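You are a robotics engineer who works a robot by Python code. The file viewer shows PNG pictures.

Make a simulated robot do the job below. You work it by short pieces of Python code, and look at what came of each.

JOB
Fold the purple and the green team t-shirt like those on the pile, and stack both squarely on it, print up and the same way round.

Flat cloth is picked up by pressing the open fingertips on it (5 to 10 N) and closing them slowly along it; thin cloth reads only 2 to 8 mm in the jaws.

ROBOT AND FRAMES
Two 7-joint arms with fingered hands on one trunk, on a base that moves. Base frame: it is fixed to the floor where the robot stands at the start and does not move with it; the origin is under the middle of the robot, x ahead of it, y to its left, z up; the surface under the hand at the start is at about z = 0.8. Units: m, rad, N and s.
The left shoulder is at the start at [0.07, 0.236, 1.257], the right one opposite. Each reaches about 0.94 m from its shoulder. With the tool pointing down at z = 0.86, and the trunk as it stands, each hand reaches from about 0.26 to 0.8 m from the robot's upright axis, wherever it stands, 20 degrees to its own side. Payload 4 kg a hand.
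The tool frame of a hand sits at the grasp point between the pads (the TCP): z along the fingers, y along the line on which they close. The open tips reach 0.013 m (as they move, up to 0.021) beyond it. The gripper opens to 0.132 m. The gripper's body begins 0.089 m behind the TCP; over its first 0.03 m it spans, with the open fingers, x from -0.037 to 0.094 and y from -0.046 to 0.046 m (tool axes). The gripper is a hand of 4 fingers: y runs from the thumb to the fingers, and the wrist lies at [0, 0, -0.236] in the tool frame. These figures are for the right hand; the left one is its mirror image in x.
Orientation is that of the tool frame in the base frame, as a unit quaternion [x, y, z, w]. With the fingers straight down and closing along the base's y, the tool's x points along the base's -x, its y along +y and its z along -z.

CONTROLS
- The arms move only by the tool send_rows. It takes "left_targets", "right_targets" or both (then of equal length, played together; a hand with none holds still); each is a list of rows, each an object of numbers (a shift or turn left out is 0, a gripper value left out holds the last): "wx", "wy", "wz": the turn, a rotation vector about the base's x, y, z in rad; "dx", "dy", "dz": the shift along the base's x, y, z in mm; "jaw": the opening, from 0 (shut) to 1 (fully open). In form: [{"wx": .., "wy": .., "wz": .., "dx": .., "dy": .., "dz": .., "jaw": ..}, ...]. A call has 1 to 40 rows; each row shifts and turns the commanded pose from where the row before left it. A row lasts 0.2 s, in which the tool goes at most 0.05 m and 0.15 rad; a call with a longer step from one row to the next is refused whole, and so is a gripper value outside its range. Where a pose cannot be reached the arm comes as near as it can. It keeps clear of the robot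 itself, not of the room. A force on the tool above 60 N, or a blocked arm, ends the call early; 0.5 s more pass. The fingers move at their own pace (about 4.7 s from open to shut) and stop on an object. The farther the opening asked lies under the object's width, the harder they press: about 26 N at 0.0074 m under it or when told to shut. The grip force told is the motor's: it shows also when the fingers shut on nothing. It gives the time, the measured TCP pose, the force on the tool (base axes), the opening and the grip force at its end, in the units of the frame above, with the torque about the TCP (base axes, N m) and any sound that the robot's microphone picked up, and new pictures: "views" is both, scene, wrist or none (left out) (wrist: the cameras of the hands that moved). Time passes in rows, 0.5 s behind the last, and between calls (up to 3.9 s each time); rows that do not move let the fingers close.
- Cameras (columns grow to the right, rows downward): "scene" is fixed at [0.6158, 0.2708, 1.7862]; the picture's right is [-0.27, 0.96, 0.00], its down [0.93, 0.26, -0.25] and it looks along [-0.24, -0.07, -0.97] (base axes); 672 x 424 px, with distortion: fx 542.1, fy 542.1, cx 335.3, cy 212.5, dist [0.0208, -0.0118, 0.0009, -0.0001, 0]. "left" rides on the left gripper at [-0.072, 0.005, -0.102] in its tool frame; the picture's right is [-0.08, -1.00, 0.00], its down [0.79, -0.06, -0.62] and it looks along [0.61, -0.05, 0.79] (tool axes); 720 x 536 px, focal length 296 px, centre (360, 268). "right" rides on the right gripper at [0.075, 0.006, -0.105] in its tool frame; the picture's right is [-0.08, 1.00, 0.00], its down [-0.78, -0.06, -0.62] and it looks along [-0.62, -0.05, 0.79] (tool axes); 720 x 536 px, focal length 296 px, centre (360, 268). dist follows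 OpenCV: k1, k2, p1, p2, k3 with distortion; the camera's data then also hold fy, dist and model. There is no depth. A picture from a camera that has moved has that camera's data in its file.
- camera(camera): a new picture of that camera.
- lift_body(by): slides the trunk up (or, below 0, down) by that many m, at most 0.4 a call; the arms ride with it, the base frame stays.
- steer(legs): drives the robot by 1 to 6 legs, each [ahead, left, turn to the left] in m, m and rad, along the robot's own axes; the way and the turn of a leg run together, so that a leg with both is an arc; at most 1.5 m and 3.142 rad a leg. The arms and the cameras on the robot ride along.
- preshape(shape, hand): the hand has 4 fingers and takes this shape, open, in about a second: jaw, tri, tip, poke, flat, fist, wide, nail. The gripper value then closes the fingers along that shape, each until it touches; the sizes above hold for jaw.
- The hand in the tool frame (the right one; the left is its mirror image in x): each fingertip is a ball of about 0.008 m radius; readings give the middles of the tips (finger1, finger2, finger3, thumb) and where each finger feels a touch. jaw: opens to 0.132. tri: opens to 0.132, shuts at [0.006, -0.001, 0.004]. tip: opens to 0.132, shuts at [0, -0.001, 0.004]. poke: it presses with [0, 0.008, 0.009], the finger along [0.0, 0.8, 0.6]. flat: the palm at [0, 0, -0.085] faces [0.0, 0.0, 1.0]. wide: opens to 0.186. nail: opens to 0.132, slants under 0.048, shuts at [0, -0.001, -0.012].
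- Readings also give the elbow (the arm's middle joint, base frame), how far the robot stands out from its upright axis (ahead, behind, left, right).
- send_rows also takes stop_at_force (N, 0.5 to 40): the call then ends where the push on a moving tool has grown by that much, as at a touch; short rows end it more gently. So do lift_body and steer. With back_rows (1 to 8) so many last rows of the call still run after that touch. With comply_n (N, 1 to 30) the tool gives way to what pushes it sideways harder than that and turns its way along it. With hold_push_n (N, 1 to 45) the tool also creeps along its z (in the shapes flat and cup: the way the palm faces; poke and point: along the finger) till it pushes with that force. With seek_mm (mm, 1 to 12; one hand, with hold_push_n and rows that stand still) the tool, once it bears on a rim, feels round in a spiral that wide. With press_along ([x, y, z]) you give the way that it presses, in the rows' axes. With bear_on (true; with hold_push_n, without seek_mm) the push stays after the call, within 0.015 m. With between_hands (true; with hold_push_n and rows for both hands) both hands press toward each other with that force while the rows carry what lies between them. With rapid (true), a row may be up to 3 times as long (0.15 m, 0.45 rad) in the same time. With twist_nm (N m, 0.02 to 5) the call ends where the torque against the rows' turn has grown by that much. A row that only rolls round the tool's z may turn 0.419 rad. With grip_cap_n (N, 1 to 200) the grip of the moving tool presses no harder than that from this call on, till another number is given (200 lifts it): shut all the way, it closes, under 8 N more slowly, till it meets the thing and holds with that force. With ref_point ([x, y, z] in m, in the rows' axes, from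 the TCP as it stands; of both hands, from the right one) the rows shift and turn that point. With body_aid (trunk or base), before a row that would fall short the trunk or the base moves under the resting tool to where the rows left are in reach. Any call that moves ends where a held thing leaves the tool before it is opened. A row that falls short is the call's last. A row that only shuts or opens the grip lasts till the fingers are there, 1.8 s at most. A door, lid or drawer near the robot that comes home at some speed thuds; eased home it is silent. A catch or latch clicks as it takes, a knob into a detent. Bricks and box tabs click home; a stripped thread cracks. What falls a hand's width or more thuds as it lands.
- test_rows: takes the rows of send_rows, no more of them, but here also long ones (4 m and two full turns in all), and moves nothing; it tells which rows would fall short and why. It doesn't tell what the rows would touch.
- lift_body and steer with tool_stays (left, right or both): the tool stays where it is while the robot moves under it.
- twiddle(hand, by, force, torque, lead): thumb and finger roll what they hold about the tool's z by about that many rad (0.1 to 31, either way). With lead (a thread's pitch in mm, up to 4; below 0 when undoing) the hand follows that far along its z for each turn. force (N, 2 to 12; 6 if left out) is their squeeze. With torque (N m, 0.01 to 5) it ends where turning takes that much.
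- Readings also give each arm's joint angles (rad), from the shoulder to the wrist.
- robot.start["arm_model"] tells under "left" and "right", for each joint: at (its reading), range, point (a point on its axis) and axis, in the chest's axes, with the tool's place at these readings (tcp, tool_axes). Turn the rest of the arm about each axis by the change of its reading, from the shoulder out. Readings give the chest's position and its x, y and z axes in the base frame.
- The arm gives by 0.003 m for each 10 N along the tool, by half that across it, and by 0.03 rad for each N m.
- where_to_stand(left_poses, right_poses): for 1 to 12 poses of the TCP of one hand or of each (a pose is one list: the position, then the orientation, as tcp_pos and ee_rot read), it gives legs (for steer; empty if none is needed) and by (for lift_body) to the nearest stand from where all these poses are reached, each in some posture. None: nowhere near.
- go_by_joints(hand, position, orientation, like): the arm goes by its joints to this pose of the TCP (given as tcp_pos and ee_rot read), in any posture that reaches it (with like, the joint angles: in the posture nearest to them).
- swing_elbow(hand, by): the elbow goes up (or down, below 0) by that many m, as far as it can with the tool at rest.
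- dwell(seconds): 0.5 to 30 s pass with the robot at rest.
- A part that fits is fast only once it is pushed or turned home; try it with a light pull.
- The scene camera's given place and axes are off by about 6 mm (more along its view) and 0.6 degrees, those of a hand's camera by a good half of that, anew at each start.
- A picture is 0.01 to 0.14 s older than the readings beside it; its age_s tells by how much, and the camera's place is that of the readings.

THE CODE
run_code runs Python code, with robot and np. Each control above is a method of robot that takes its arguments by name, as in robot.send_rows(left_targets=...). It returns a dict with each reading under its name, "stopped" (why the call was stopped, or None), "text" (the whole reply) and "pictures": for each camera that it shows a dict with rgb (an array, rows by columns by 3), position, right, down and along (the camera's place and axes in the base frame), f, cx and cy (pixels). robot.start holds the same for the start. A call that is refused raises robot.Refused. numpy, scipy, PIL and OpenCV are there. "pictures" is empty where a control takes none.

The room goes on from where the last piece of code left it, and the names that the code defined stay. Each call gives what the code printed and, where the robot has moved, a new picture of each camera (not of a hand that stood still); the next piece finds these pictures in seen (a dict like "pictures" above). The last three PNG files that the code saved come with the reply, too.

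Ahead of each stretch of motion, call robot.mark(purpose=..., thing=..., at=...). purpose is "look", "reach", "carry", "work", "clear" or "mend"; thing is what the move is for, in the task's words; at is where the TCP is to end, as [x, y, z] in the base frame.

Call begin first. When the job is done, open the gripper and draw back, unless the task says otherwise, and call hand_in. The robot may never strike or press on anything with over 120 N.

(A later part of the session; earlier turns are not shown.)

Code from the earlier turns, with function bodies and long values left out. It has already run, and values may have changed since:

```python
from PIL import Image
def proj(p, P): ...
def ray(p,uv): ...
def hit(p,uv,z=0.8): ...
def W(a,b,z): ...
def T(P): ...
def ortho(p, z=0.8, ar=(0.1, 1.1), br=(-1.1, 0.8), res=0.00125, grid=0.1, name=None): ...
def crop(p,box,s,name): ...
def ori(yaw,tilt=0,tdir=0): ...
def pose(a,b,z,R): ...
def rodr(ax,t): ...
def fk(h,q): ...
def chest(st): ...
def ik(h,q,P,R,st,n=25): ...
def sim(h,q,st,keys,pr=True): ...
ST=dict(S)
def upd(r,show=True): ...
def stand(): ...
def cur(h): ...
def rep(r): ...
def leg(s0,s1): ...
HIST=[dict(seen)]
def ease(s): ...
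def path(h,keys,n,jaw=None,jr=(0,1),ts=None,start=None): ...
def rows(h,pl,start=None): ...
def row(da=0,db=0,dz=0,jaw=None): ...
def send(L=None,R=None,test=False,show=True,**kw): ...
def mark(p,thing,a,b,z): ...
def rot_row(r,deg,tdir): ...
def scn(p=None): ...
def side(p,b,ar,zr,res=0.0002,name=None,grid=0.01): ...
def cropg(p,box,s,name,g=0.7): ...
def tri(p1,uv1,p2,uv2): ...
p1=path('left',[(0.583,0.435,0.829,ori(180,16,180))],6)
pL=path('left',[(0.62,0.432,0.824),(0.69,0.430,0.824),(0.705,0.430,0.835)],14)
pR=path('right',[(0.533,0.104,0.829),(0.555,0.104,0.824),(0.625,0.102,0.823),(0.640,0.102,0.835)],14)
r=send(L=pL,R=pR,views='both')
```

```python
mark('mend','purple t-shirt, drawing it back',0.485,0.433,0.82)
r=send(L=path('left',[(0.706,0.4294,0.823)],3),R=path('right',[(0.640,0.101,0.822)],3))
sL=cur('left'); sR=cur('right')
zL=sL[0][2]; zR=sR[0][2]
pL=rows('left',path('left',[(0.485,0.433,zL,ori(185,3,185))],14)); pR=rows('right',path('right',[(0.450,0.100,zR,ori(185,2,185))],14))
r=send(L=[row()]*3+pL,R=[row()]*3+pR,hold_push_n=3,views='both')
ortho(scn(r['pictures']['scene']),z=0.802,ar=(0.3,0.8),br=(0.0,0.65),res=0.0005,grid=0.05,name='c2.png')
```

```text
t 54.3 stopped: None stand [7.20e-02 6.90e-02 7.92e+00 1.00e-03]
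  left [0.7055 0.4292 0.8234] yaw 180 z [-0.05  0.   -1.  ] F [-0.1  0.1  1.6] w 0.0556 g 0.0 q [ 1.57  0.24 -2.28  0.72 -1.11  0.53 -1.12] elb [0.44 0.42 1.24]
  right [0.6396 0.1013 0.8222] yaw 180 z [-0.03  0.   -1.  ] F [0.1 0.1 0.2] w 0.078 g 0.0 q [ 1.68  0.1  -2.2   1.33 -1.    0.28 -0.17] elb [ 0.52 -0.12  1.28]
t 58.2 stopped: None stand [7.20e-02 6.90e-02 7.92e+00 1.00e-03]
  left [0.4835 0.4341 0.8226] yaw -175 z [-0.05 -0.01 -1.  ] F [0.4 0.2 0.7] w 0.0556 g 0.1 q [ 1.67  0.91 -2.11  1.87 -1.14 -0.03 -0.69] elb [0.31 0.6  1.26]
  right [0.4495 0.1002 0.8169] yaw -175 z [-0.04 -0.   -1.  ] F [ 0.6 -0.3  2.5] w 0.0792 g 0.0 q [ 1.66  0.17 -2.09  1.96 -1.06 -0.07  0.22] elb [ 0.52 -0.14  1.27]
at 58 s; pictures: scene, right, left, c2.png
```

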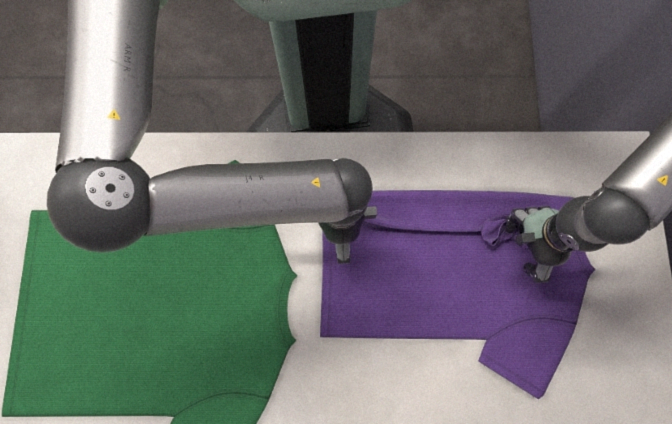

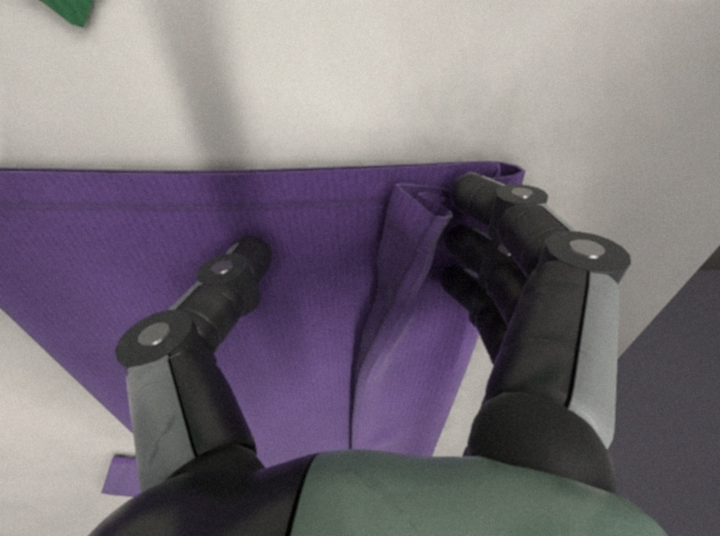

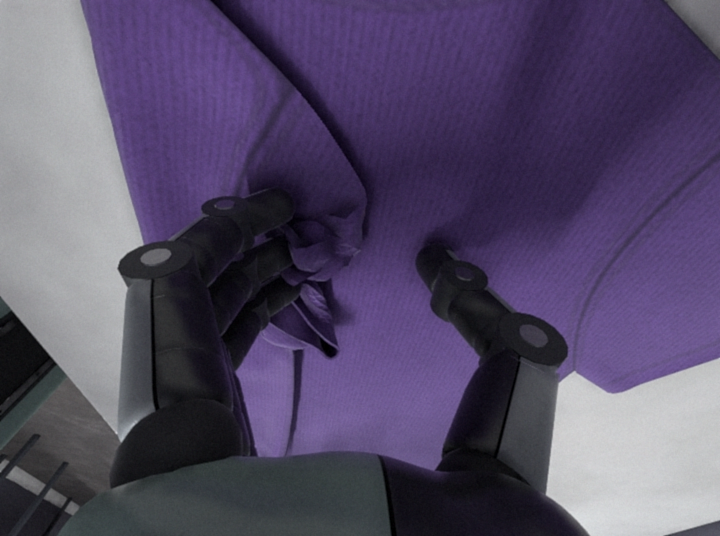

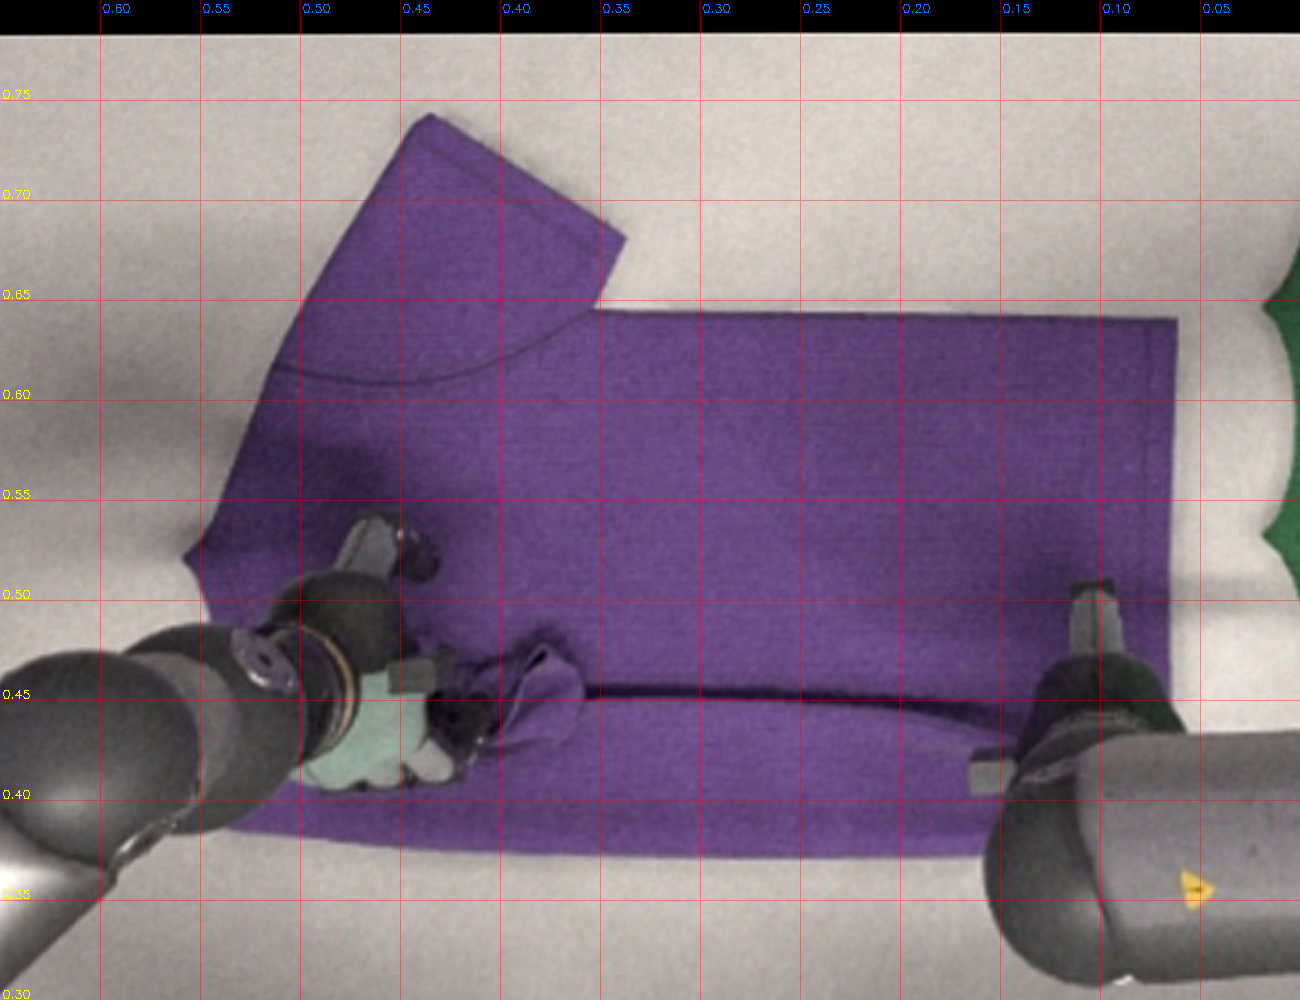

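```python
HIST.append(dict(seen))
mark('mend','purple t-shirt, bunched sleeve end',0.55,0.425,0.83)
r=send(R=[row()]*3,hold_push_n=6,bear_on=True,show=False)
r=send(L=path('left',[(0.488,0.432,0.836,ori(182,2,180)),(0.515,0.428,0.839,ori(178,0,180)),(0.545,0.422,0.836,ori(175,0,180))],8),views='both')
cropg(r['pictures']['left'],(160,100,480,420),3,'c1.png')
```

```text
t 61.6 stopped: None stand [7.20e-02 6.90e-02 7.92e+00 1.00e-03]
  left [0.5459 0.4212 0.8353] yaw 175 z [ 0.    0.01 -1.  ] F [-0.4  0.   0.2] w 0.0552 g 0.0 q [ 1.68  0.79 -2.08  1.73 -1.13 -0.   -0.87] elb [0.34 0.57 1.27]
  right [0.4495 0.1003 0.8165] yaw -175 z [-0.04 -0.   -1.  ] F [ 0.8 -0.4  5.8] w 0.0796 g 0.0 q [ 1.66  0.17 -2.09  1.96 -1.06 -0.07  0.22] elb [ 0.52 -0.14  1.27]
at 62 s; pictures: scene, left, c1.png
```

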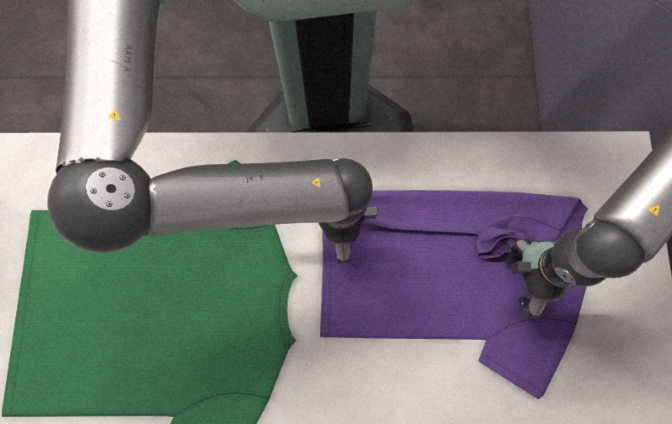

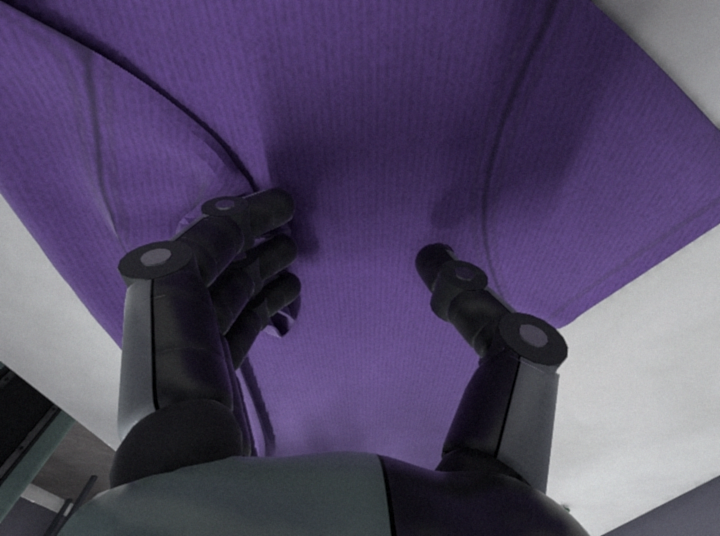

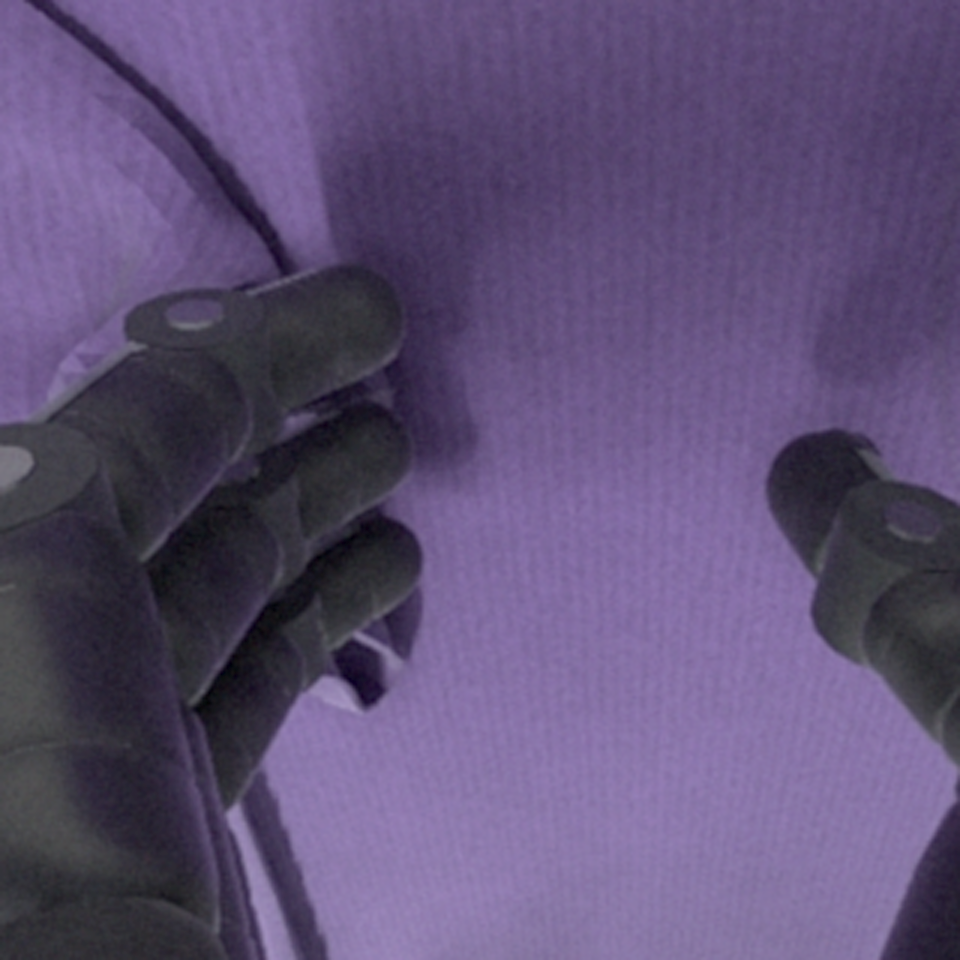

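```python
HIST.append(dict(seen))
def avg(cam,n=5):
    ims=[robot.camera(camera=cam)['pictures'][cam] for i in range(n)]
    p=dict(ims[-1]); p['rgb']=np.mean([i['rgb'] for i in ims],0).round().astype(np.uint8); return p
ps=avg('scene')
cropg(ps,(440,180,620,340),6,'c1.png')
```

```text
at 62 s; pictures: c1.png
```

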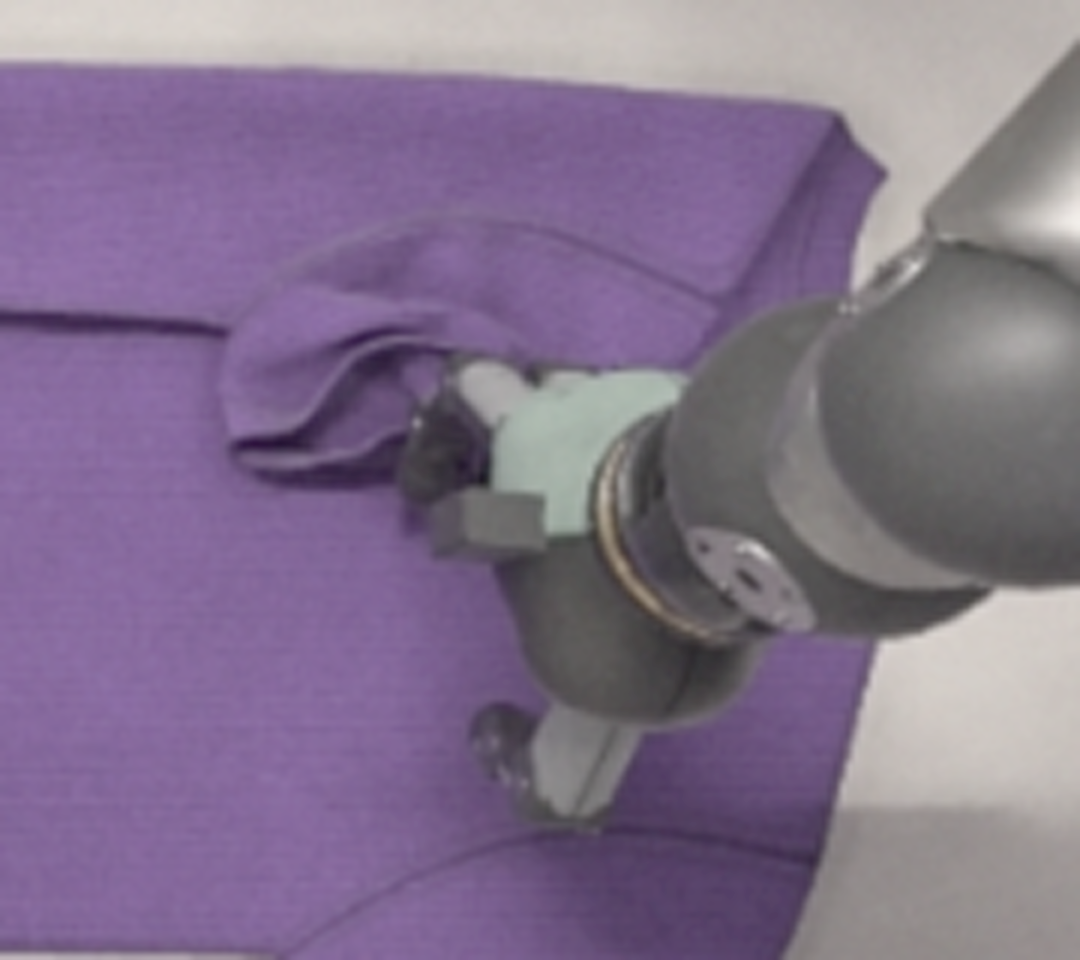

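```python
r=send(L=path('left',[(0.543,0.421,0.822)],3),show=False)
r=send(L=[row()]*4,hold_push_n=5,bear_on=True)
mark('mend','purple t-shirt, turned-up hem corner',0.497,0.10,0.82)
r=send(R=path('right',[(0.452,0.100,0.832,ori(184,2,180)),(0.478,0.100,0.837,ori(182,1,180)),(0.496,0.100,0.832,ori(180,0,180)),(0.494,0.100,0.8195)],9),views='both')
cropg(r['pictures']['right'],(240,100,600,420),3,'c1.png')
```

```text
t 63.9 stopped: None stand [7.20e-02 6.90e-02 7.92e+00 1.00e-03]
  left [0.5428 0.4214 0.8189] yaw 175 z [-0.    0.01 -1.  ] F [0.1 0.4 2.5] w 0.0556 g 0.1 q [ 1.65  0.78 -2.09  1.71 -1.11 -0.02 -0.88] elb [0.34 0.57 1.26]
  right [0.4495 0.1003 0.8167] yaw -175 z [-0.04 -0.   -1.  ] F [ 0.6 -0.5  5.7] w 0.0794 g 0.1 q [ 1.66  0.17 -2.09  1.96 -1.06 -0.08  0.22] elb [ 0.52 -0.14  1.27]
t 66.2 stopped: None stand [7.20e-02 6.90e-02 7.92e+00 1.00e-03]
  left [0.5431 0.4212 0.8189] yaw 175 z [-0.    0.01 -1.  ] F [-0.  1.  6.] w 0.0556 g 0.0 q [ 1.65  0.78 -2.09  1.71 -1.11 -0.01 -0.88] elb [0.34 0.57 1.26]
  right [0.4938 0.0998 0.8181] yaw -180 z [-0.01 -0.   -1.  ] F [ 0.8 -0.1  2.3] w 0.0798 g 0.1 q [ 1.66  0.19 -2.09  1.86 -1.07 -0.04  0.19] elb [ 0.52 -0.15  1.27]
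at 66 s; pictures: scene, right, left, c1.png
```

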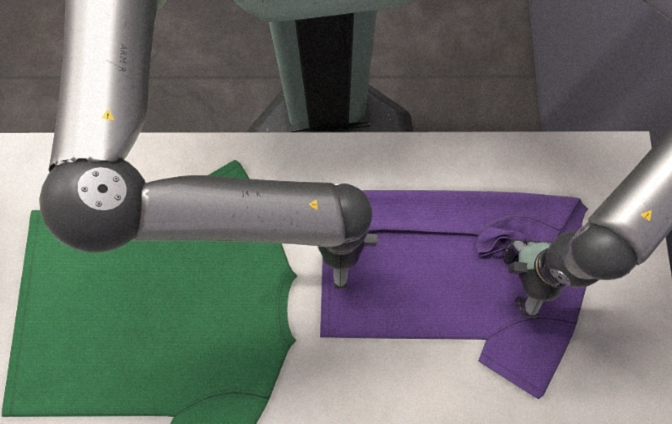

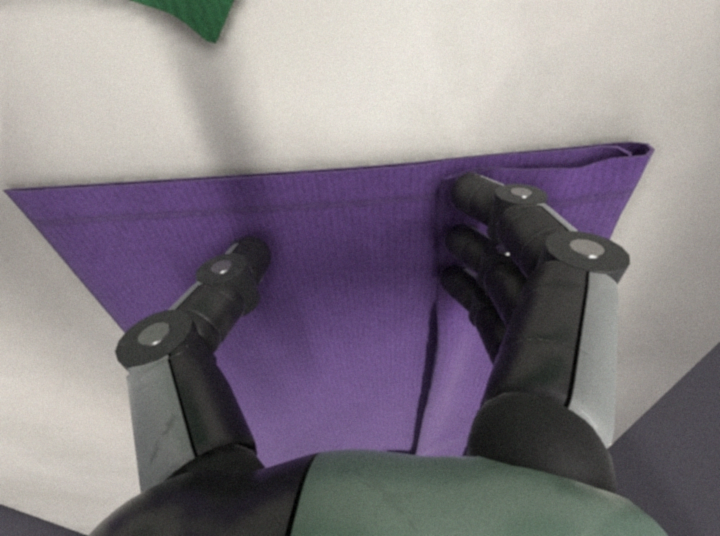

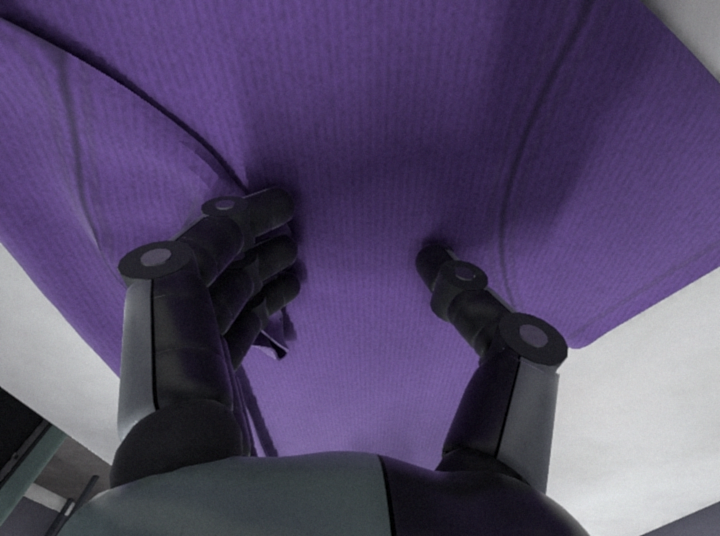

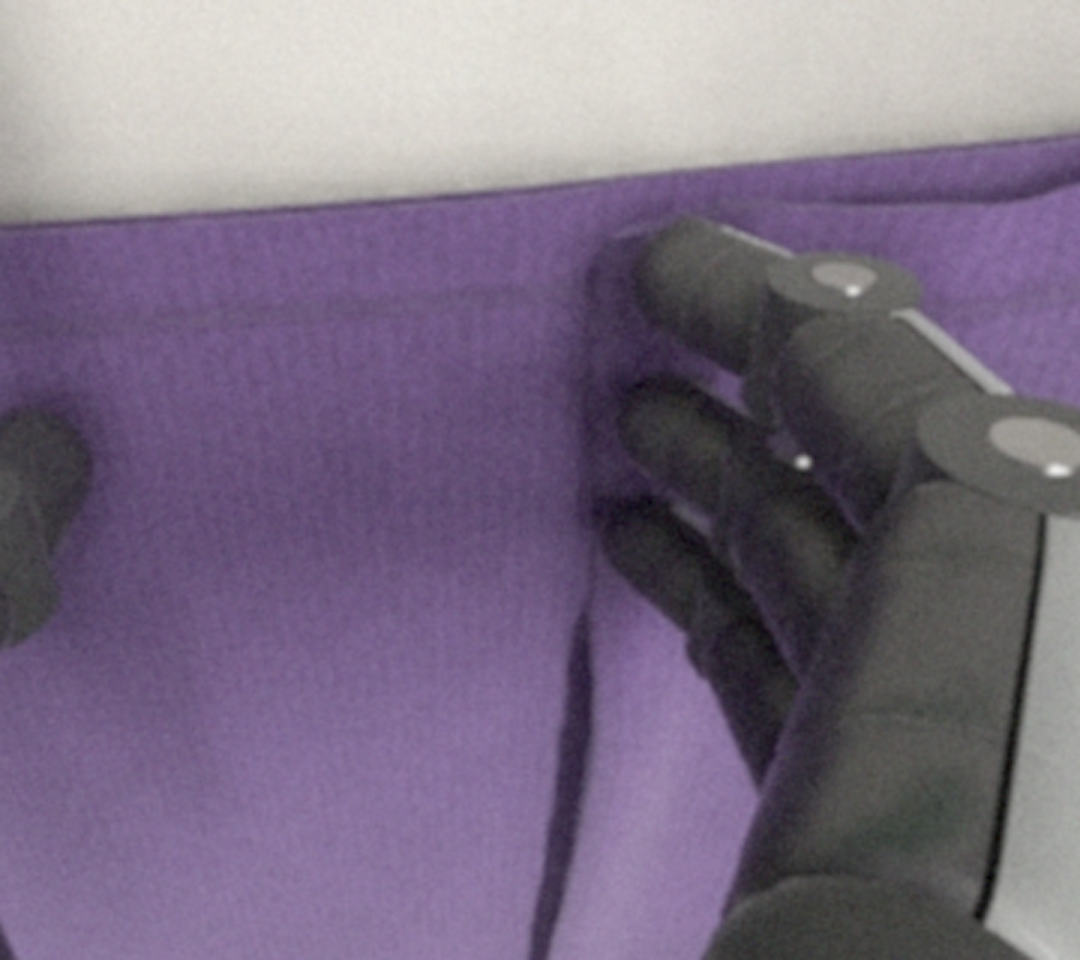

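```python
HIST.append(dict(seen))
mark('reach','purple t-shirt, far sleeve',0.707,0.434,0.816)
r=send(L=path('left',[(0.56,0.423,0.85,ori(176,0,180)),(0.66,0.431,0.852,ori(179,2,180)),(0.707,0.434,0.823,ori(180,2.5,180))],10,jaw=0.28),show=False)
r=send(L=[row(dz=-0.003)]*5,stop_at_force=3,views='both')
cropg(r['pictures']['left'],(200,120,520,400),3,'c0.png')
def pinch_rows(j0,da,db=0,n=8,pre=3,post=2):
    return [row()]*pre+[row(da=da/n,db=db/n,jaw=j0*(1-(i+1)/n)) for i in range(n)]+[row(jaw=0)]*post
mark('work','purple t-shirt, far sleeve',0.69,0.434,0.815)
r=send(L=pinch_rows(0.28,-0.018),hold_push_n=7,grip_cap_n=15,views='both')
print(ST['left_fingertips'])
cropg(r['pictures']['left'],(200,120,520,400),3,'c1.png')
ortho(scn(r['pictures']['scene']),z=0.802,ar=(0.3,0.8),br=(0.0,0.65),res=0.0005,grid=0.05,name='c2.png')
```

```text
t 70.7 stopped: stopped in row 3 (left hand): the force on the tool changed by as much as was asked; the commanded pose now lies on the row's line, as far along as the tool got stand [7.20e-02 6.90e-02 7.92e+00 1.00e-03]
  left [0.7069 0.4339 0.8201] yaw -180 z [-0.04 -0.   -1.  ] F [-0.6  0.5  0.9] w 0.0368 g 0.1 q [ 1.53  0.26 -2.17  0.67 -1.17  0.44 -1.2 ] elb [0.44 0.42 1.22]
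  right [0.4935 0.099  0.8182] yaw -180 z [-0. -0. -1.] F [0.3 0.2 1.8] w 0.08 g 0.0 q [ 1.66  0.19 -2.09  1.86 -1.07 -0.05  0.2 ] elb [ 0.52 -0.15  1.27]
t 73.8 stopped: None stand [7.20e-02 6.90e-02 7.92e+00 1.00e-03]
  left [0.6889 0.4342 0.8167] yaw -180 z [-0.04 -0.   -1.  ] F [1.  0.3 8.1] w 0.0056 g 14.9 q [ 1.55  0.35 -2.11  0.84 -1.16  0.35 -1.14] elb [0.43 0.45 1.23]
  right [0.4935 0.0987 0.8186] yaw -180 z [-0. -0. -1.] F [0.1 0.2 1.7] w 0.0802 g 0.1 q [ 1.66  0.19 -2.09  1.86 -1.07 -0.05  0.2 ] elb [ 0.52 -0.15  1.27]
[[-0.0226, 0.0052, 0.0023], [0.001, 0.0125, 0.0035], [0.0231, 0.0047, 0.0028], [-0.0005, -0.006, -0.0006]]
at 74 s; pictures: scene, left, c0.png, c1.png, c2.png
```

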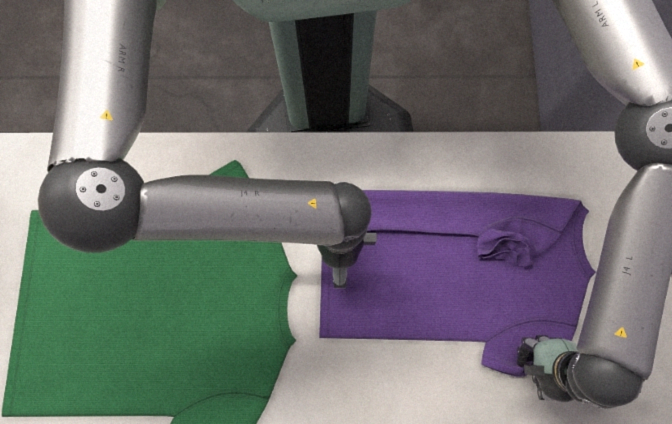

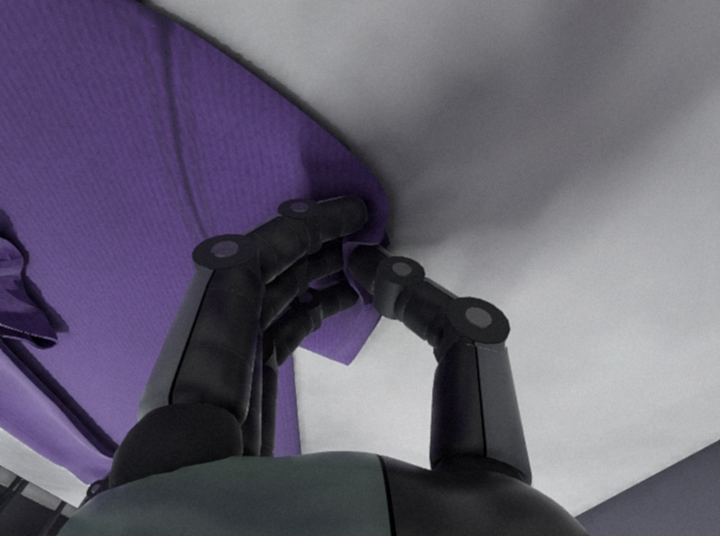

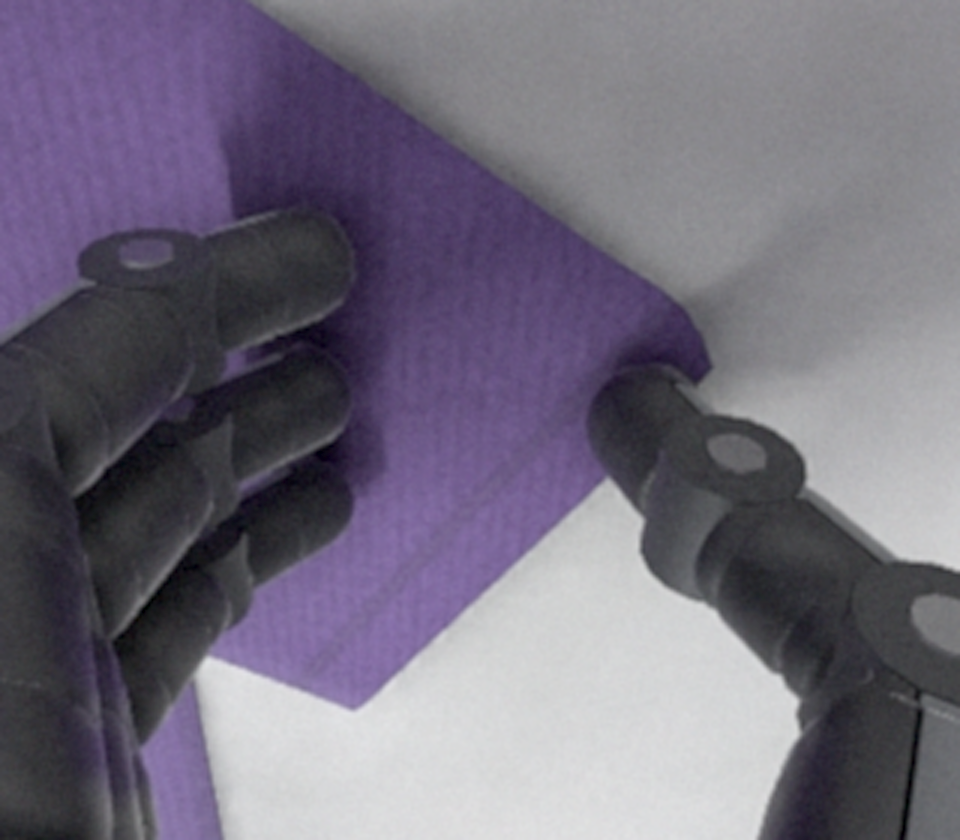

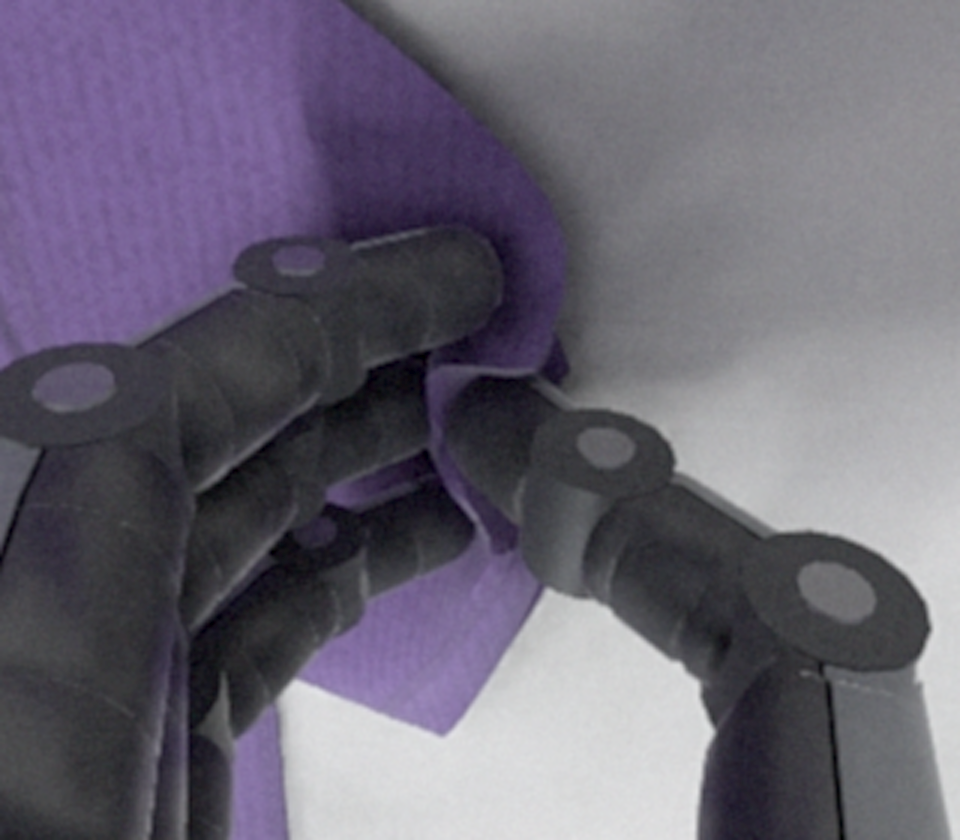

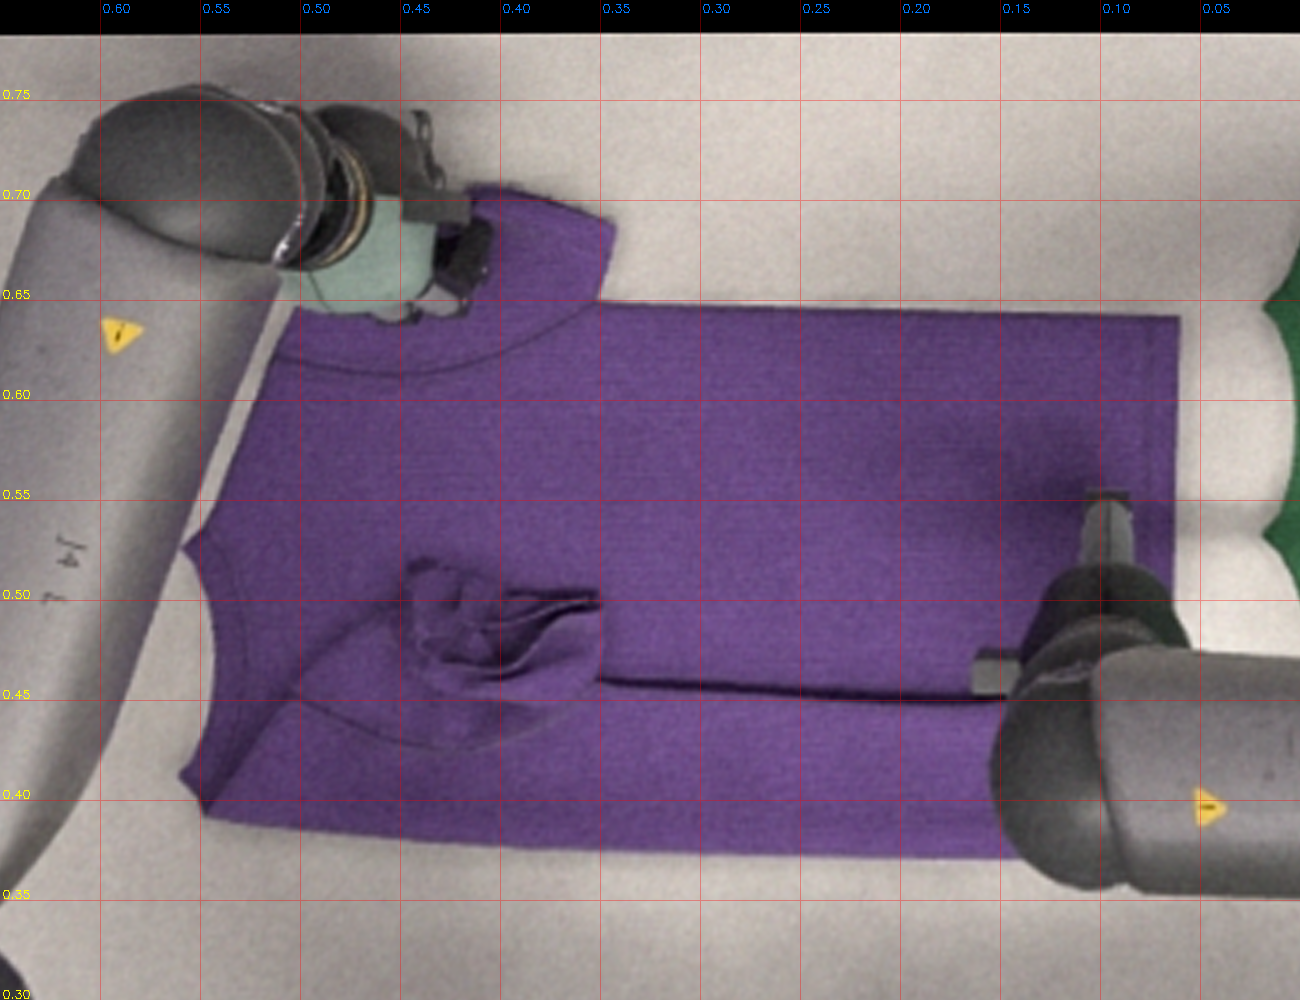

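```python
HIST.append(dict(seen))
mark('work','purple t-shirt, far side fold',0.487,0.434,0.835)
pL=path('left',[(0.678,0.434,0.848),(0.652,0.434,0.878,ori(180,0,0)),(0.615,0.435,0.898,ori(180,6,0)),(0.575,0.436,0.903,ori(180,14,0))],11)
pR=path('right',[(0.50,0.102,0.85),(0.57,0.125,0.875),(0.625,0.16,0.868,ori(180,2,180))],11,jaw=0.5)
r=send(L=pL,R=pR,views='both')
ortho(scn(r['pictures']['scene']),z=0.802,ar=(0.3,0.8),br=(0.0,0.65),res=0.0005,grid=0.05,name='c2.png')
```

```text
t 76.5 stopped: None stand [7.20e-02 6.90e-02 7.92e+00 1.00e-03]
  left [0.5731 0.4368 0.8989] yaw -180 z [ 0.23 -0.   -0.97] F [-0.3  0.5  0. ] w 0.0 g 14.4 q [ 1.74  0.97 -1.96  1.9  -1.13 -0.16 -0.8 ] elb [0.29 0.61 1.28]
  right [0.6252 0.1608 0.867 ] yaw 180 z [-0.04 -0.   -1.  ] F [ 0.1 -0.2 -0.1] w 0.0656 g 0.1 q [ 1.71 -0.   -2.08  1.27 -1.12  0.32 -0.13] elb [ 0.51 -0.08  1.29]
at 77 s; pictures: scene, right, left, c2.png
```

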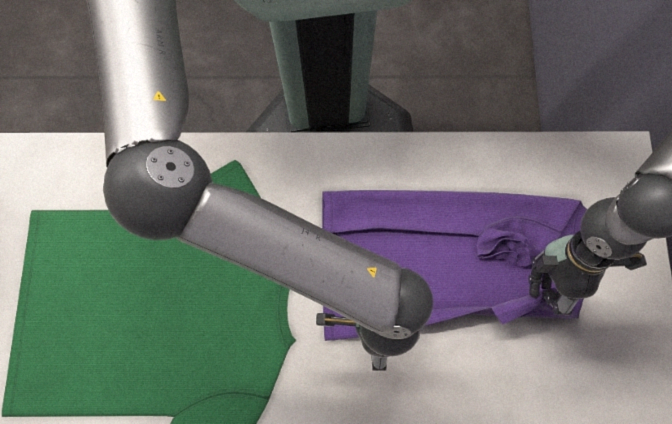

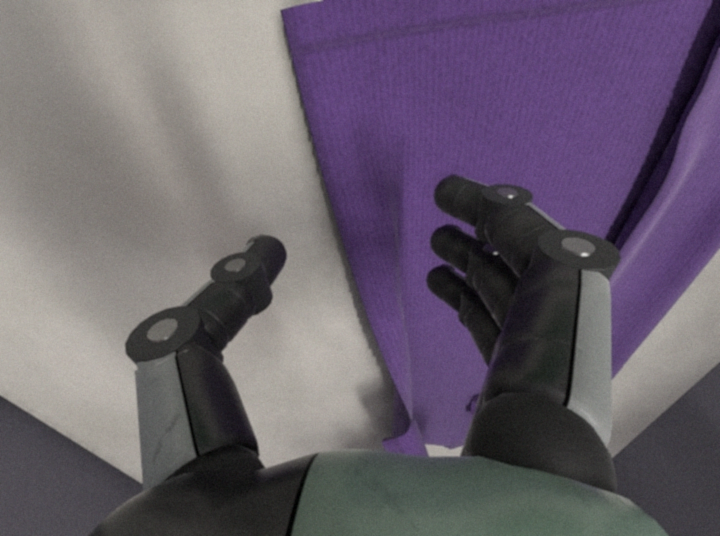

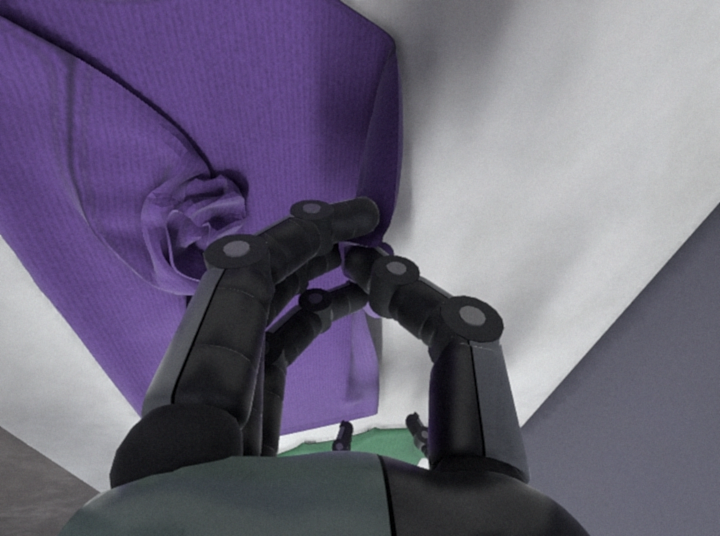

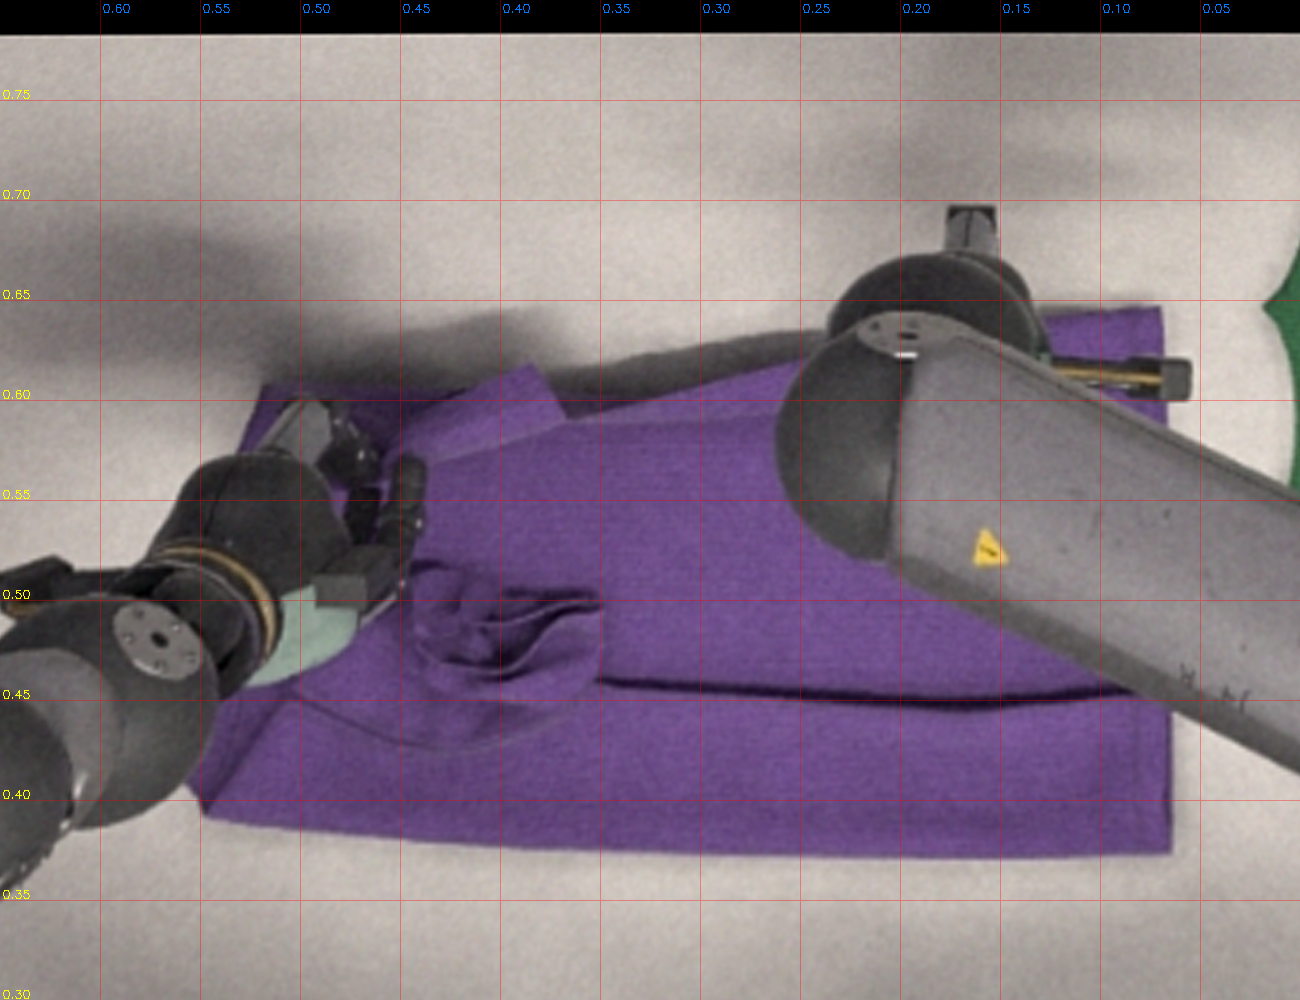

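```python
HIST.append(dict(seen))
print(tri(seen['right'],(281,10),seen['left'],(378,414)))
r=send(L=path('left',[(0.558,0.437,0.912,ori(180,17,0)),(0.530,0.438,0.910,ori(180,21,0))],5),views='both')
pr_=robot.camera(camera='right')['pictures']['right']
Image.fromarray(pr_['rgb']).save('c0.png')
cropg(r['pictures']['left'],(280,280,480,470),5,'c1.png')
ortho(scn(r['pictures']['scene']),z=0.802,ar=(0.3,0.8),br=(0.0,0.65),res=0.0005,grid=0.05,name='c2.png')
```

```text
(array([0.6507, 0.0752, 0.8056]), 0.003)
t 79.0 stopped: None stand [ 7.20e-02  6.90e-02  7.92e+00 -1.00e-03]
  left [0.5313 0.4369 0.9097] yaw -180 z [ 0.36 -0.01 -0.93] F [-0.2  0.4  0. ] w 0.0 g 15.2 q [ 1.78  1.15 -2.    2.16 -1.07 -0.33 -0.78] elb [0.23 0.64 1.28]
  right [0.6252 0.1611 0.8672] yaw 180 z [-0.04 -0.   -1.  ] F [ 0.1 -0.1 -0.1] w 0.0656 g 0.1 q [ 1.72 -0.   -2.08  1.27 -1.12  0.32 -0.13] elb [ 0.51 -0.08  1.29]
at 79 s; pictures: scene, left, c0.png, c1.png, c2.png
```

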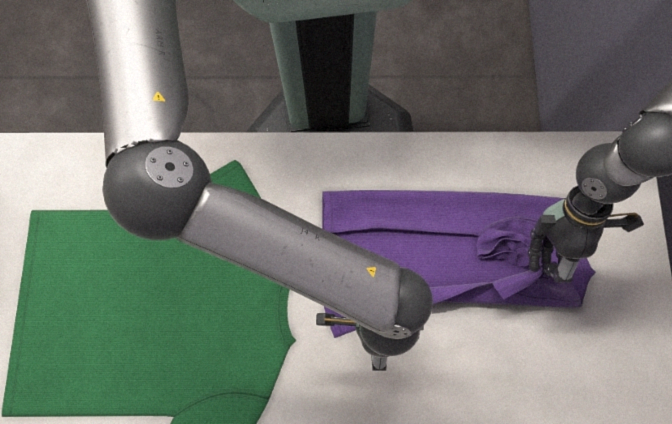

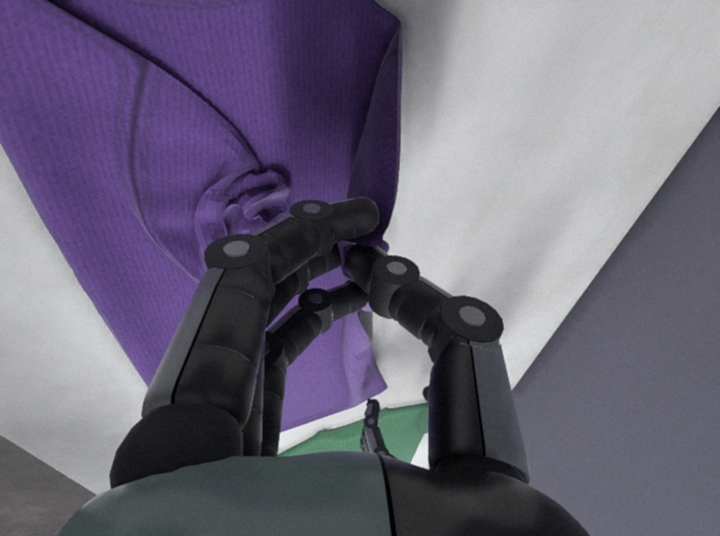

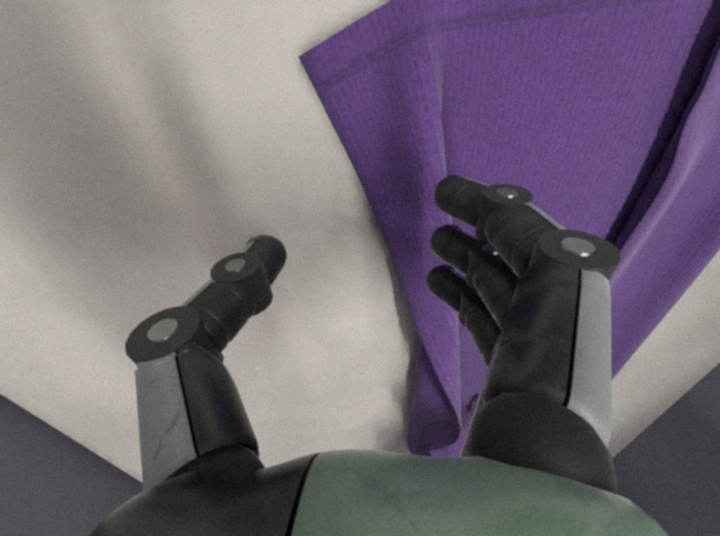

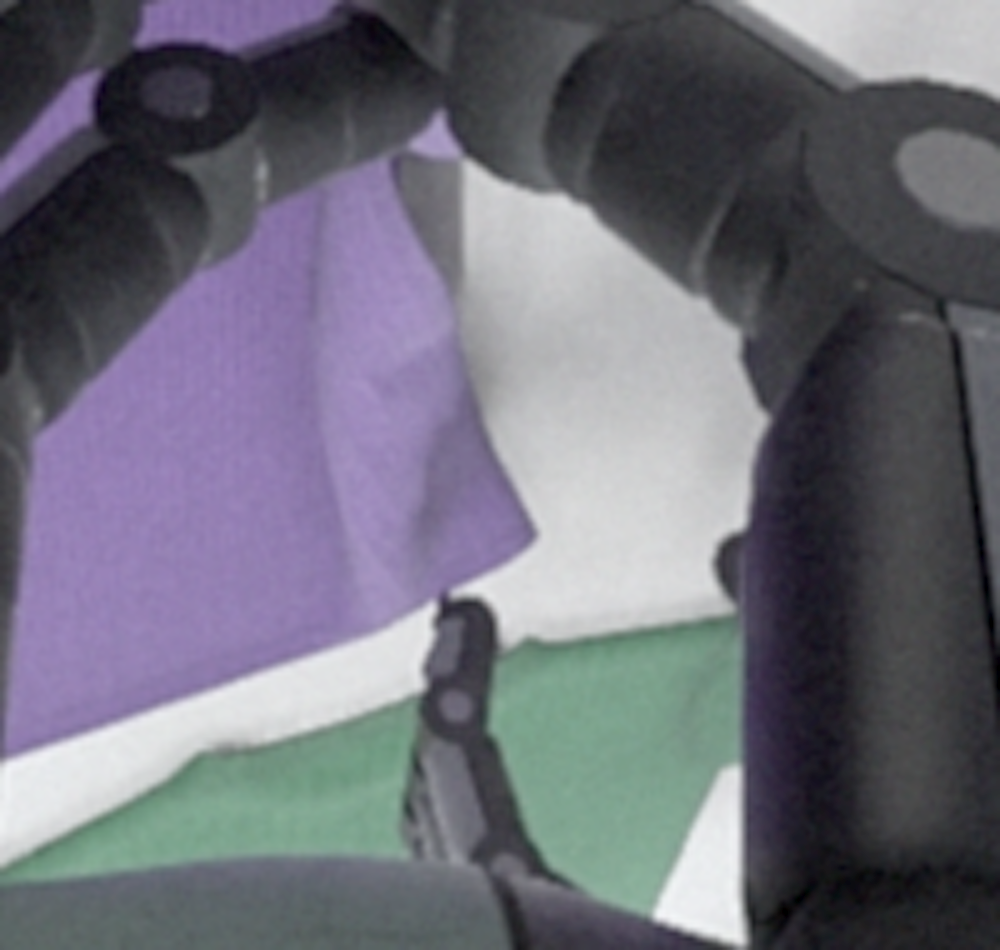

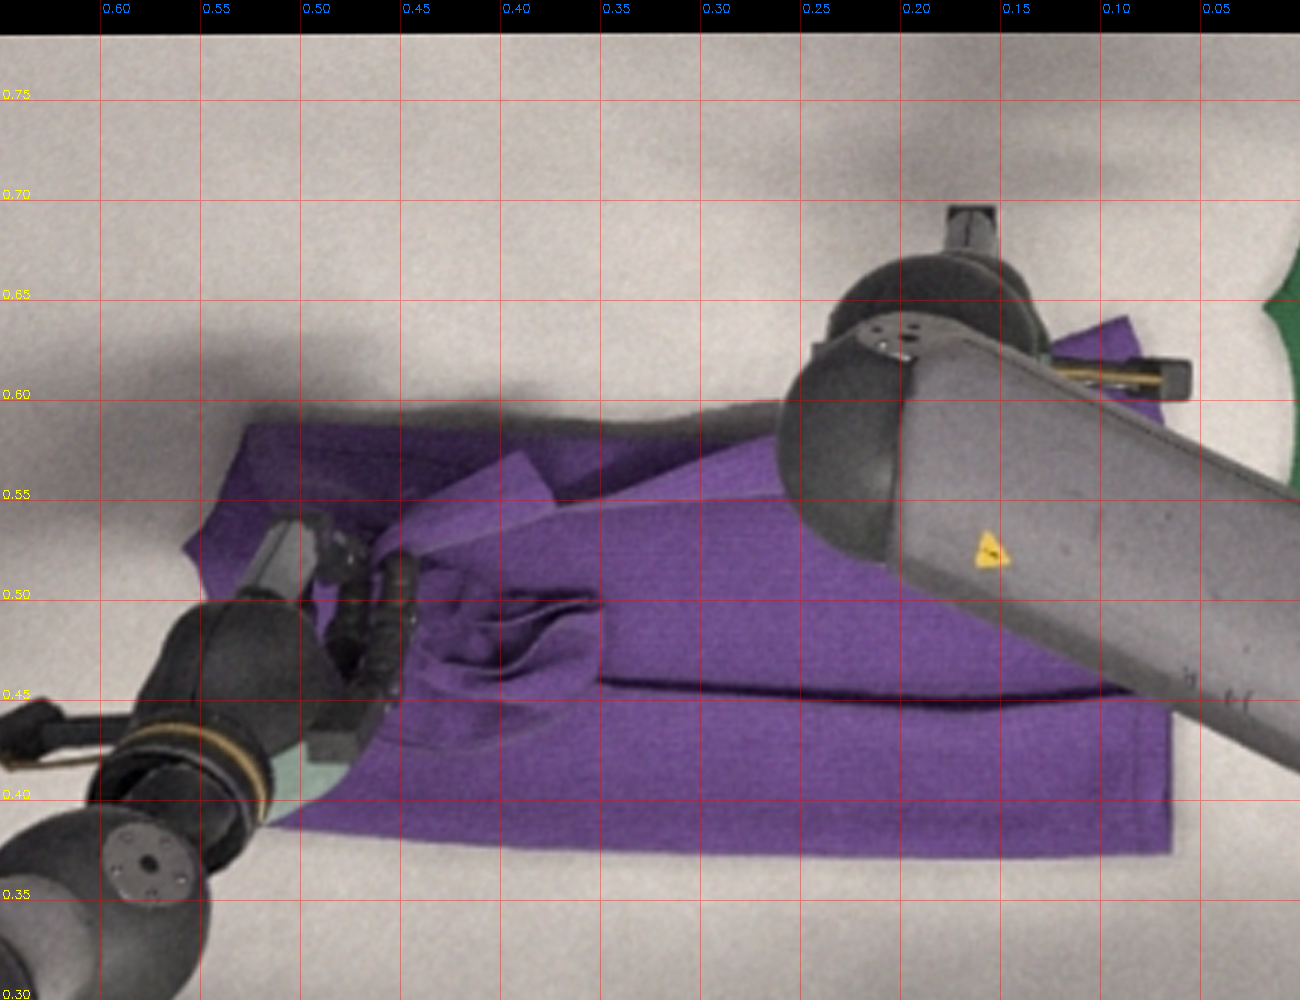

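```python
HIST.append(dict(seen))
def curve3d(p1,uv1,p2,uv2):
    uv2=np.array(uv2,float); s=np.linspace(0,len(uv2)-1,300); U=np.stack([np.interp(s,np.arange(len(uv2)),uv2[:,i]) for i in (0,1)],1)
    for u in uv1:
        zs=np.arange(0.79,0.92,0.001); X=np.array([hit(p1,u,z) for z in zs]); q=proj(p2,X)
        d=np.linalg.norm(q[:,None]-U[None],axis=2).min(1); i=d.argmin(); print(T(X[i]).round(3),round(d[i],1))
curve3d(seen['left'],[(359,312),(368,334),(372,349),(377,368),(387.4,387.4)],pr_,[(299,57),(345,150),(385,235),(402,310),(420,350),(450,400)])
curve3d(seen['left'],[(359,312),(363,323),(368,334)],scn(),[(430,306),(460,294),(492,283)])
```

```text
[0.564 0.328 0.846] 0.2
[0.573 0.303 0.852] 0.3
[0.574 0.293 0.861] 0.2
[0.619 0.16  0.806] 0.2
[0.592 0.239 0.873] 0.2
[0.558 0.343 0.859] 0.0
[0.564 0.325 0.856] 0.1
[0.567 0.318 0.863] 0.0
at 79 s; pictures: none, as the robot has not moved
```

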